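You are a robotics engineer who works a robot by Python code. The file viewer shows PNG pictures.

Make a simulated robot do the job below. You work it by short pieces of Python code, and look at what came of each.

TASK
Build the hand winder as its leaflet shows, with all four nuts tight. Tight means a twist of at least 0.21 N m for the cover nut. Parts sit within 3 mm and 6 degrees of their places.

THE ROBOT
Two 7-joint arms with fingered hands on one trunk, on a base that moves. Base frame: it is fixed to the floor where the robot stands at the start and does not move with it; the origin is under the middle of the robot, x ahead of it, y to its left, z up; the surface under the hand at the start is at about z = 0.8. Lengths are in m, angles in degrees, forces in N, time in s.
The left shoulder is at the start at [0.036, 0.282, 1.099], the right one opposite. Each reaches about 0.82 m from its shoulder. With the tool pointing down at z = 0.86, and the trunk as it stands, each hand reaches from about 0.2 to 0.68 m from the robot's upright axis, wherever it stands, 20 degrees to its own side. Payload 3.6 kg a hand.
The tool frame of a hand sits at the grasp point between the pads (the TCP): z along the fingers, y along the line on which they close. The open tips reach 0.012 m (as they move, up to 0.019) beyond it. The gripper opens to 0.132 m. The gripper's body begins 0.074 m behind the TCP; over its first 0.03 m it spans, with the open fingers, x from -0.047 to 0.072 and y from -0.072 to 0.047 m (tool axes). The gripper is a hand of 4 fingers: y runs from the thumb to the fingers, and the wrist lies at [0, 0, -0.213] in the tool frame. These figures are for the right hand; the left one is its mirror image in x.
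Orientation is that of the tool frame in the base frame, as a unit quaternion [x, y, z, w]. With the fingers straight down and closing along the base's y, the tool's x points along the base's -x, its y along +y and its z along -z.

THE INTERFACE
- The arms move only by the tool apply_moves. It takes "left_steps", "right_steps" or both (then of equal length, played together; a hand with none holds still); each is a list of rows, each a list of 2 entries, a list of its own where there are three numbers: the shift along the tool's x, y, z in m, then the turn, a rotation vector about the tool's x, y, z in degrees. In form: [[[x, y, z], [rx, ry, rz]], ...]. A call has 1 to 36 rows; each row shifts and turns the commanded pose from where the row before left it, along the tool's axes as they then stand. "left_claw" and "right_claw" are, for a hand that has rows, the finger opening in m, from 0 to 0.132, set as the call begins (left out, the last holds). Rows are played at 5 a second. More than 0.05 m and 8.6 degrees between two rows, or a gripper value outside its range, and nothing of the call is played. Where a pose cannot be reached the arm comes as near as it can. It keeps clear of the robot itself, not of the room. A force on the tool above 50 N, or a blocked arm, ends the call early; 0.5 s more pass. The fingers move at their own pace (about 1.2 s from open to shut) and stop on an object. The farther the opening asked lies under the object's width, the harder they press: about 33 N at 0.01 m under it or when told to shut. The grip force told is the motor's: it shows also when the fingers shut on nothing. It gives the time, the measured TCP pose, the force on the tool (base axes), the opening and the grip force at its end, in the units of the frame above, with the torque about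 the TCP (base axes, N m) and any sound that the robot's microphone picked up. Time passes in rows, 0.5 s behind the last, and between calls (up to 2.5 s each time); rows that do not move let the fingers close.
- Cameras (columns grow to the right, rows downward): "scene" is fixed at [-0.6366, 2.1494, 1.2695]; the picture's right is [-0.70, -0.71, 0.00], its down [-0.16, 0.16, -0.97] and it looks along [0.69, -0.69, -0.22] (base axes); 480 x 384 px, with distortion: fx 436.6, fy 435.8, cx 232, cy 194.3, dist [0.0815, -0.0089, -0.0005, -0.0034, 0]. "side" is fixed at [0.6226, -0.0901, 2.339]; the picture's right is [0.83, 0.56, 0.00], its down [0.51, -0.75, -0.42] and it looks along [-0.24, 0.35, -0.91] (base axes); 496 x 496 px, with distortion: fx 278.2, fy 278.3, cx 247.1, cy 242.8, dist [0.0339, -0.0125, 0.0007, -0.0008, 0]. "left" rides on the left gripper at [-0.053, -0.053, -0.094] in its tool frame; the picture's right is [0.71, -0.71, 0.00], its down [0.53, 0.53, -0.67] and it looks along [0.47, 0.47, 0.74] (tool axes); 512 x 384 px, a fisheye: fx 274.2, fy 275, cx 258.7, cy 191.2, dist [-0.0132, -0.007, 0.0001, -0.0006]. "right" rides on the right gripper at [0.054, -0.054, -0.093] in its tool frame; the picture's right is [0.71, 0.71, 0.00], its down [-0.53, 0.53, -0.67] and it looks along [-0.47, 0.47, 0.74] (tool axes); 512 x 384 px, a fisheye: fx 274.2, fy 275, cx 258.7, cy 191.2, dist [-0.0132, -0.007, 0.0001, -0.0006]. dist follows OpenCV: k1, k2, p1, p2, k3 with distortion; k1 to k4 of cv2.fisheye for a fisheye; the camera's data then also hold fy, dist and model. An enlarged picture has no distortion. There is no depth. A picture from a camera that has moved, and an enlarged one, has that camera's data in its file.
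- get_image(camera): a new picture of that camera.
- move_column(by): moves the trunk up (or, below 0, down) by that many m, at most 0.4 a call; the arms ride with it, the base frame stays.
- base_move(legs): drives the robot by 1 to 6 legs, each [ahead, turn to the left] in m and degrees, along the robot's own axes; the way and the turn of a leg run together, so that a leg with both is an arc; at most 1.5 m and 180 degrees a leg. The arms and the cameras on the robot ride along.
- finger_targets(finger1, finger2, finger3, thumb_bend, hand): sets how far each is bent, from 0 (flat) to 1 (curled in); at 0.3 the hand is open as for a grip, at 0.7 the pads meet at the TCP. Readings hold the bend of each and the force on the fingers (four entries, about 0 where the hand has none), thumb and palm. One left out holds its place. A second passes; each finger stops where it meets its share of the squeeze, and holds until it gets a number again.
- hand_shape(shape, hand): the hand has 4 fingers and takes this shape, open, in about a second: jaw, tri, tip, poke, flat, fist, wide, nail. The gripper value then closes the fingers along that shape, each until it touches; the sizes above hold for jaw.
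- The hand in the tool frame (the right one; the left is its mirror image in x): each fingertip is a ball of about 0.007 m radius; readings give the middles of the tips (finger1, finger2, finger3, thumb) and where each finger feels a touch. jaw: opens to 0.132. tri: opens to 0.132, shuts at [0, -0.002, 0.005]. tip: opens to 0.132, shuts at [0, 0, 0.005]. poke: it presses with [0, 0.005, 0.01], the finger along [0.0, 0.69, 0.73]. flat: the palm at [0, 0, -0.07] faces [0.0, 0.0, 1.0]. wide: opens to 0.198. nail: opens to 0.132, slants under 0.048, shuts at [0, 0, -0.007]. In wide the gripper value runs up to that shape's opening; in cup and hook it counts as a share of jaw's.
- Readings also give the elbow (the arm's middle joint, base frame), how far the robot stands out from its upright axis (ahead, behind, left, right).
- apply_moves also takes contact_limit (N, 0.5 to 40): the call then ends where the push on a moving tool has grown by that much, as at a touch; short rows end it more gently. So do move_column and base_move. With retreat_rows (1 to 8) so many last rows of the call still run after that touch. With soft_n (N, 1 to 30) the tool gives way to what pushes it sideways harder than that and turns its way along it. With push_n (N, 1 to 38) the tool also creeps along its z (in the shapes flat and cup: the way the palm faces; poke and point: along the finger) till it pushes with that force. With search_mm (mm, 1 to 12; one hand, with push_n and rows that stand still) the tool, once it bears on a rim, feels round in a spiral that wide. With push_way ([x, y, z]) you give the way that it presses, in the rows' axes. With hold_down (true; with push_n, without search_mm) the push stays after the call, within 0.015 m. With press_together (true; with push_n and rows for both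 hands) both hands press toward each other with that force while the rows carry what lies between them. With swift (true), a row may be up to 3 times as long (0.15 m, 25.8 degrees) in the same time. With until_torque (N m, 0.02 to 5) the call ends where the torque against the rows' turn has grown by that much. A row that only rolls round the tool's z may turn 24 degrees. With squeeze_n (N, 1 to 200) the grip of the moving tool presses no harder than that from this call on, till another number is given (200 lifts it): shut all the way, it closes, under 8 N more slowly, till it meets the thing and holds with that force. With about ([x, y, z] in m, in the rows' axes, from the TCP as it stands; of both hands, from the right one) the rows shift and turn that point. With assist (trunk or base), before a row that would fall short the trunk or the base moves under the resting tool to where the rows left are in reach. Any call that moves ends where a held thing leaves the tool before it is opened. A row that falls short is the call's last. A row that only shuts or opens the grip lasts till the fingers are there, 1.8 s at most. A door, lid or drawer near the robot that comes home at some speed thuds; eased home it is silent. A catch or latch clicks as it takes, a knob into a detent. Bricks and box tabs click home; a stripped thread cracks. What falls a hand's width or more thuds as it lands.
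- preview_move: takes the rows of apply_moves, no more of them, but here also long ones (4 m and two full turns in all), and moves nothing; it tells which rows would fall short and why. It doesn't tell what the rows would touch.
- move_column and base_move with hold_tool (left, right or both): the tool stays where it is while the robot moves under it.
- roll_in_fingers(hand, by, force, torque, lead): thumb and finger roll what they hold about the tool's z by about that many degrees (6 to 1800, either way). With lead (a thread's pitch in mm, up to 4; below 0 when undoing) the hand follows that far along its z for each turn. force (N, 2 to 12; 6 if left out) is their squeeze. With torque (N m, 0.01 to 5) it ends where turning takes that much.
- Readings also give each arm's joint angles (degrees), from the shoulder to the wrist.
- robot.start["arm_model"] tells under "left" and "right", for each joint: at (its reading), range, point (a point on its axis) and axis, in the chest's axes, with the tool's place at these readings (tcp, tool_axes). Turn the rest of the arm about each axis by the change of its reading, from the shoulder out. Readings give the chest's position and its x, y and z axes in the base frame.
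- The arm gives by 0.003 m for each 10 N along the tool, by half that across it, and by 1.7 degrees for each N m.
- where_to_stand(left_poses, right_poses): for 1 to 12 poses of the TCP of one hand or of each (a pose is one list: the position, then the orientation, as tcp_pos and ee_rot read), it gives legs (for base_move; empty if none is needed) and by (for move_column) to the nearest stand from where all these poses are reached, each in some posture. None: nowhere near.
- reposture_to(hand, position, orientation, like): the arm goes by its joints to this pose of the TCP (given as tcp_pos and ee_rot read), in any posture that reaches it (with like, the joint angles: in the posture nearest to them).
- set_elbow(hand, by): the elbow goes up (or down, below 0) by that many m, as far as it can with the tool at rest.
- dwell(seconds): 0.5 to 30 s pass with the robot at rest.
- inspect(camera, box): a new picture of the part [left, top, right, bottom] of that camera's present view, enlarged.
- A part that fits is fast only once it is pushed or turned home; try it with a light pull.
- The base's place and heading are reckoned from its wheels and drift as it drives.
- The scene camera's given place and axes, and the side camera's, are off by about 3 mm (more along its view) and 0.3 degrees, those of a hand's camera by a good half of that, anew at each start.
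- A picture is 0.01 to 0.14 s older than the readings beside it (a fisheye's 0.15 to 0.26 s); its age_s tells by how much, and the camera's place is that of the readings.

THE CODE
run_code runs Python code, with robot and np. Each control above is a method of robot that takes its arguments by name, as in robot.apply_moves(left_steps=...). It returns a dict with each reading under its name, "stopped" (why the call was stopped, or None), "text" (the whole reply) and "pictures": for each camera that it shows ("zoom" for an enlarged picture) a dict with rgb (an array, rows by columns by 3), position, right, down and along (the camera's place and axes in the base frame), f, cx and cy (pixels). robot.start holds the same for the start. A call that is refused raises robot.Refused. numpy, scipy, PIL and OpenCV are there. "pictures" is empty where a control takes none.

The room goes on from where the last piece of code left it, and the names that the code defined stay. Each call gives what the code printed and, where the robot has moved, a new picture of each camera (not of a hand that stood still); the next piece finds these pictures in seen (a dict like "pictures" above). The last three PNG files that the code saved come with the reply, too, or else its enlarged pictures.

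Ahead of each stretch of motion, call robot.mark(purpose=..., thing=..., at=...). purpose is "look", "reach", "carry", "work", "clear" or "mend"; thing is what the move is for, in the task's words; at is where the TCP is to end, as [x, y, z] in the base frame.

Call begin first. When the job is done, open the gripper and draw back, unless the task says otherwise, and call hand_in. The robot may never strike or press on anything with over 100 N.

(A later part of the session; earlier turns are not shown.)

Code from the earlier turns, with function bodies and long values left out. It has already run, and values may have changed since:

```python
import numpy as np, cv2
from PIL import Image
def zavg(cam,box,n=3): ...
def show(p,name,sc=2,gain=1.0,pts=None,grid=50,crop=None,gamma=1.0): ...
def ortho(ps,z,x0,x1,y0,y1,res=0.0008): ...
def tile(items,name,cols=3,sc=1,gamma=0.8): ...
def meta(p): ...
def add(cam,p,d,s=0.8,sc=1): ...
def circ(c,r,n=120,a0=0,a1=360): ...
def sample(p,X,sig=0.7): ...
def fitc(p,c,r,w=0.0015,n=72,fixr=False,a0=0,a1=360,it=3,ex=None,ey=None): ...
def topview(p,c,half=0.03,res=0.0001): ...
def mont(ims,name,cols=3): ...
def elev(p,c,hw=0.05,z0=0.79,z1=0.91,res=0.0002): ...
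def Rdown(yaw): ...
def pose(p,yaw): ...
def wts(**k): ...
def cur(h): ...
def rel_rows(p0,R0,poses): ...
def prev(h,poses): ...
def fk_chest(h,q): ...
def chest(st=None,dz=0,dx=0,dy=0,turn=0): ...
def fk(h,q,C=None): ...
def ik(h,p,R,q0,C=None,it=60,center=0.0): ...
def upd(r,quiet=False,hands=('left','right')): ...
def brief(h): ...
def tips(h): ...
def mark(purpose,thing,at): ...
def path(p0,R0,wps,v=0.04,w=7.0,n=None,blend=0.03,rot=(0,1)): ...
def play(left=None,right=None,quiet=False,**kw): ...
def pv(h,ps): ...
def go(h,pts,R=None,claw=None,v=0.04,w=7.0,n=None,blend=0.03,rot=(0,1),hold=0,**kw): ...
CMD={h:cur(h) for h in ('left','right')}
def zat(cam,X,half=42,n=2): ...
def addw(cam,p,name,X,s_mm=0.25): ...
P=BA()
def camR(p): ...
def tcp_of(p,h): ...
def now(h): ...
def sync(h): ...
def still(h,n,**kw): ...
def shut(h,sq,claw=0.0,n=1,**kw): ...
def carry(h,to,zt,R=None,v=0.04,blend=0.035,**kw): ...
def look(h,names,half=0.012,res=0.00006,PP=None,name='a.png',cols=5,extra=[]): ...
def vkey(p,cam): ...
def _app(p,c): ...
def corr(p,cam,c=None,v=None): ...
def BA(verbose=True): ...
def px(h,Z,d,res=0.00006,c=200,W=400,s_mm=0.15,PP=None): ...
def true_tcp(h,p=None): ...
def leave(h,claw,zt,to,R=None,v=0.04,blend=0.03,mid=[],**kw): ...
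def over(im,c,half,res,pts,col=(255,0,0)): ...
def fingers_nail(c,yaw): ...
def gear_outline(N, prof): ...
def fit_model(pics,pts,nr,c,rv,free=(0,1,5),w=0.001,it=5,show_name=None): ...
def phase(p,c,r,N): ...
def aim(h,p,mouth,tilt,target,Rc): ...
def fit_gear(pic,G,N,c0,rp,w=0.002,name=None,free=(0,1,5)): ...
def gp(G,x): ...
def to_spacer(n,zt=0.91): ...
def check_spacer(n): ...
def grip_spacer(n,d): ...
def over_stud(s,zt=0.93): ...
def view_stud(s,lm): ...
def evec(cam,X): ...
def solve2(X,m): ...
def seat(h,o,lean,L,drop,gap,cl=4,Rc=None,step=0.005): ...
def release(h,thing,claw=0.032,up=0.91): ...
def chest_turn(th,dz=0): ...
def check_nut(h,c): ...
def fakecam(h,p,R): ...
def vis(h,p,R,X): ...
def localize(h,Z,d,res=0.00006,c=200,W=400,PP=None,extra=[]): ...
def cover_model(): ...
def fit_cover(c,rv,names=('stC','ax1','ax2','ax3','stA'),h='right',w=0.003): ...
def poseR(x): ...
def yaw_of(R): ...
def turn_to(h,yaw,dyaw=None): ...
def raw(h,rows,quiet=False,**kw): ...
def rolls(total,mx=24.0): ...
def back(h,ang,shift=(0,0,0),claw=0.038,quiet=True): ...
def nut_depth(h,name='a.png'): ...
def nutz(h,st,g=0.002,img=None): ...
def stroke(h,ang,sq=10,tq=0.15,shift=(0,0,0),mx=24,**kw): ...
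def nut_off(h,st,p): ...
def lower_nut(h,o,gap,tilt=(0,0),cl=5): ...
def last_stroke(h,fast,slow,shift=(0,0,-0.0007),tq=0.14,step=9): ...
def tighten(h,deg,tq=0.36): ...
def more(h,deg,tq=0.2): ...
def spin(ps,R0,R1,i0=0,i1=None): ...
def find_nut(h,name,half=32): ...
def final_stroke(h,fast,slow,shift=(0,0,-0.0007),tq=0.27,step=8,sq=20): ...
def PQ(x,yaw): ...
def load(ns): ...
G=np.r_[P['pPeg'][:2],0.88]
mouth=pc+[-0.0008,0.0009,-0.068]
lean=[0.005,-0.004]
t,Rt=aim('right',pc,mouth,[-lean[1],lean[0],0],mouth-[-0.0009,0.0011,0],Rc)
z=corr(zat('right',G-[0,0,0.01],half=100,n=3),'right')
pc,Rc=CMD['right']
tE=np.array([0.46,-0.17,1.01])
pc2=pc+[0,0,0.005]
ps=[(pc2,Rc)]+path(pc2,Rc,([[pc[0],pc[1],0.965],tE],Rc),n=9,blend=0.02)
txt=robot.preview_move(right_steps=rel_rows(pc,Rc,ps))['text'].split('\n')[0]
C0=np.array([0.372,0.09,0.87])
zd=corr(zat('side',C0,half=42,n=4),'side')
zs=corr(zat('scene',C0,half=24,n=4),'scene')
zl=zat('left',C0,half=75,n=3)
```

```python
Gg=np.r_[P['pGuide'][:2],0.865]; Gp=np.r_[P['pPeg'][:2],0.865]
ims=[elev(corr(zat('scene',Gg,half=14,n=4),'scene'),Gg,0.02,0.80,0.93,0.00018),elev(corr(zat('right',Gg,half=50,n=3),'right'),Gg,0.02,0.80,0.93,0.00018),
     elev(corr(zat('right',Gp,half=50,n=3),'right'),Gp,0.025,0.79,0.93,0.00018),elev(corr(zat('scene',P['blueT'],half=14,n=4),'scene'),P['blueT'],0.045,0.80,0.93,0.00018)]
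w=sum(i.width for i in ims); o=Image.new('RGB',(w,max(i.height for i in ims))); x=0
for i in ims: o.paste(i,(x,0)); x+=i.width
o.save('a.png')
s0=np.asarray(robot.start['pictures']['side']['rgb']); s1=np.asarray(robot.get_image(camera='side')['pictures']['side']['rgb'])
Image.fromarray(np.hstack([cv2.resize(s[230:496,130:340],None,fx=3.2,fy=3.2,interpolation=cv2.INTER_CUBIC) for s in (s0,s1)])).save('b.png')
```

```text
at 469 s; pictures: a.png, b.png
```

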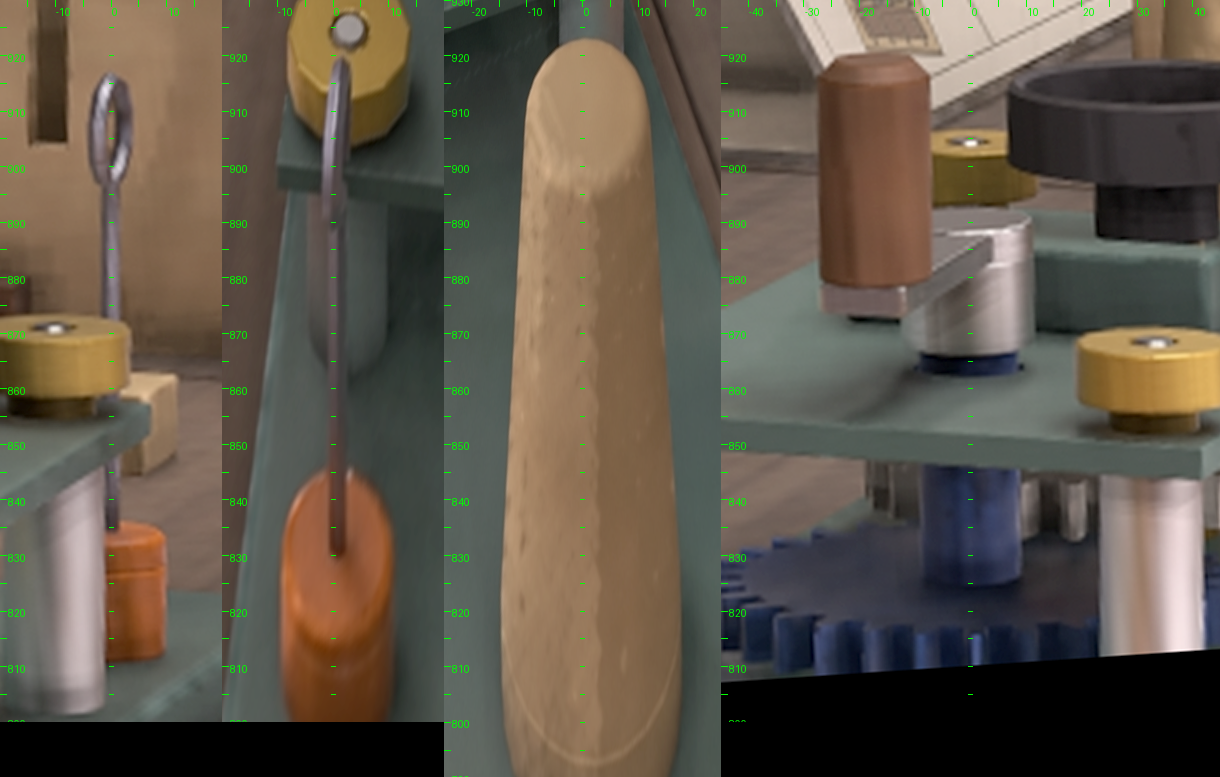

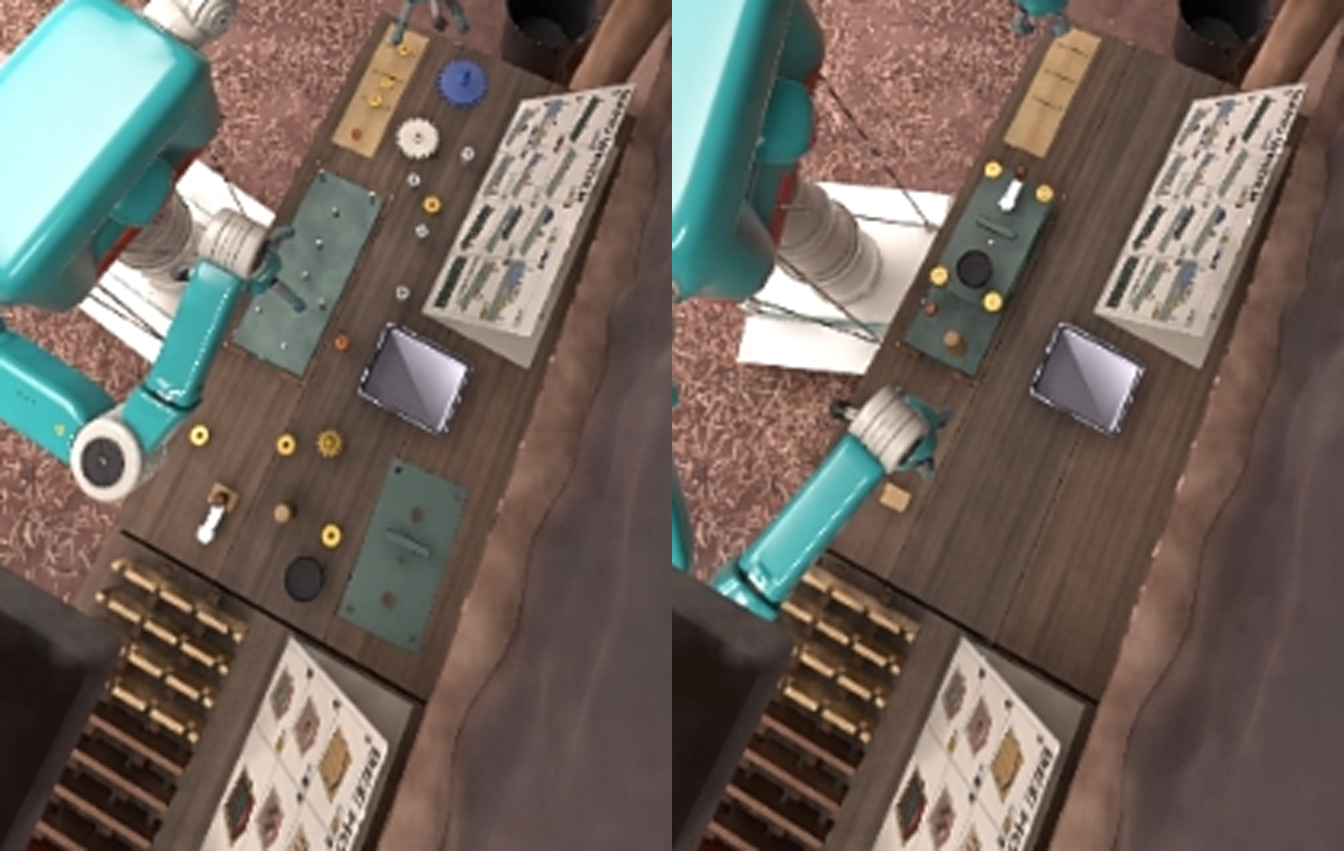

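Request:
hand_in()

```text
Handed in.
```

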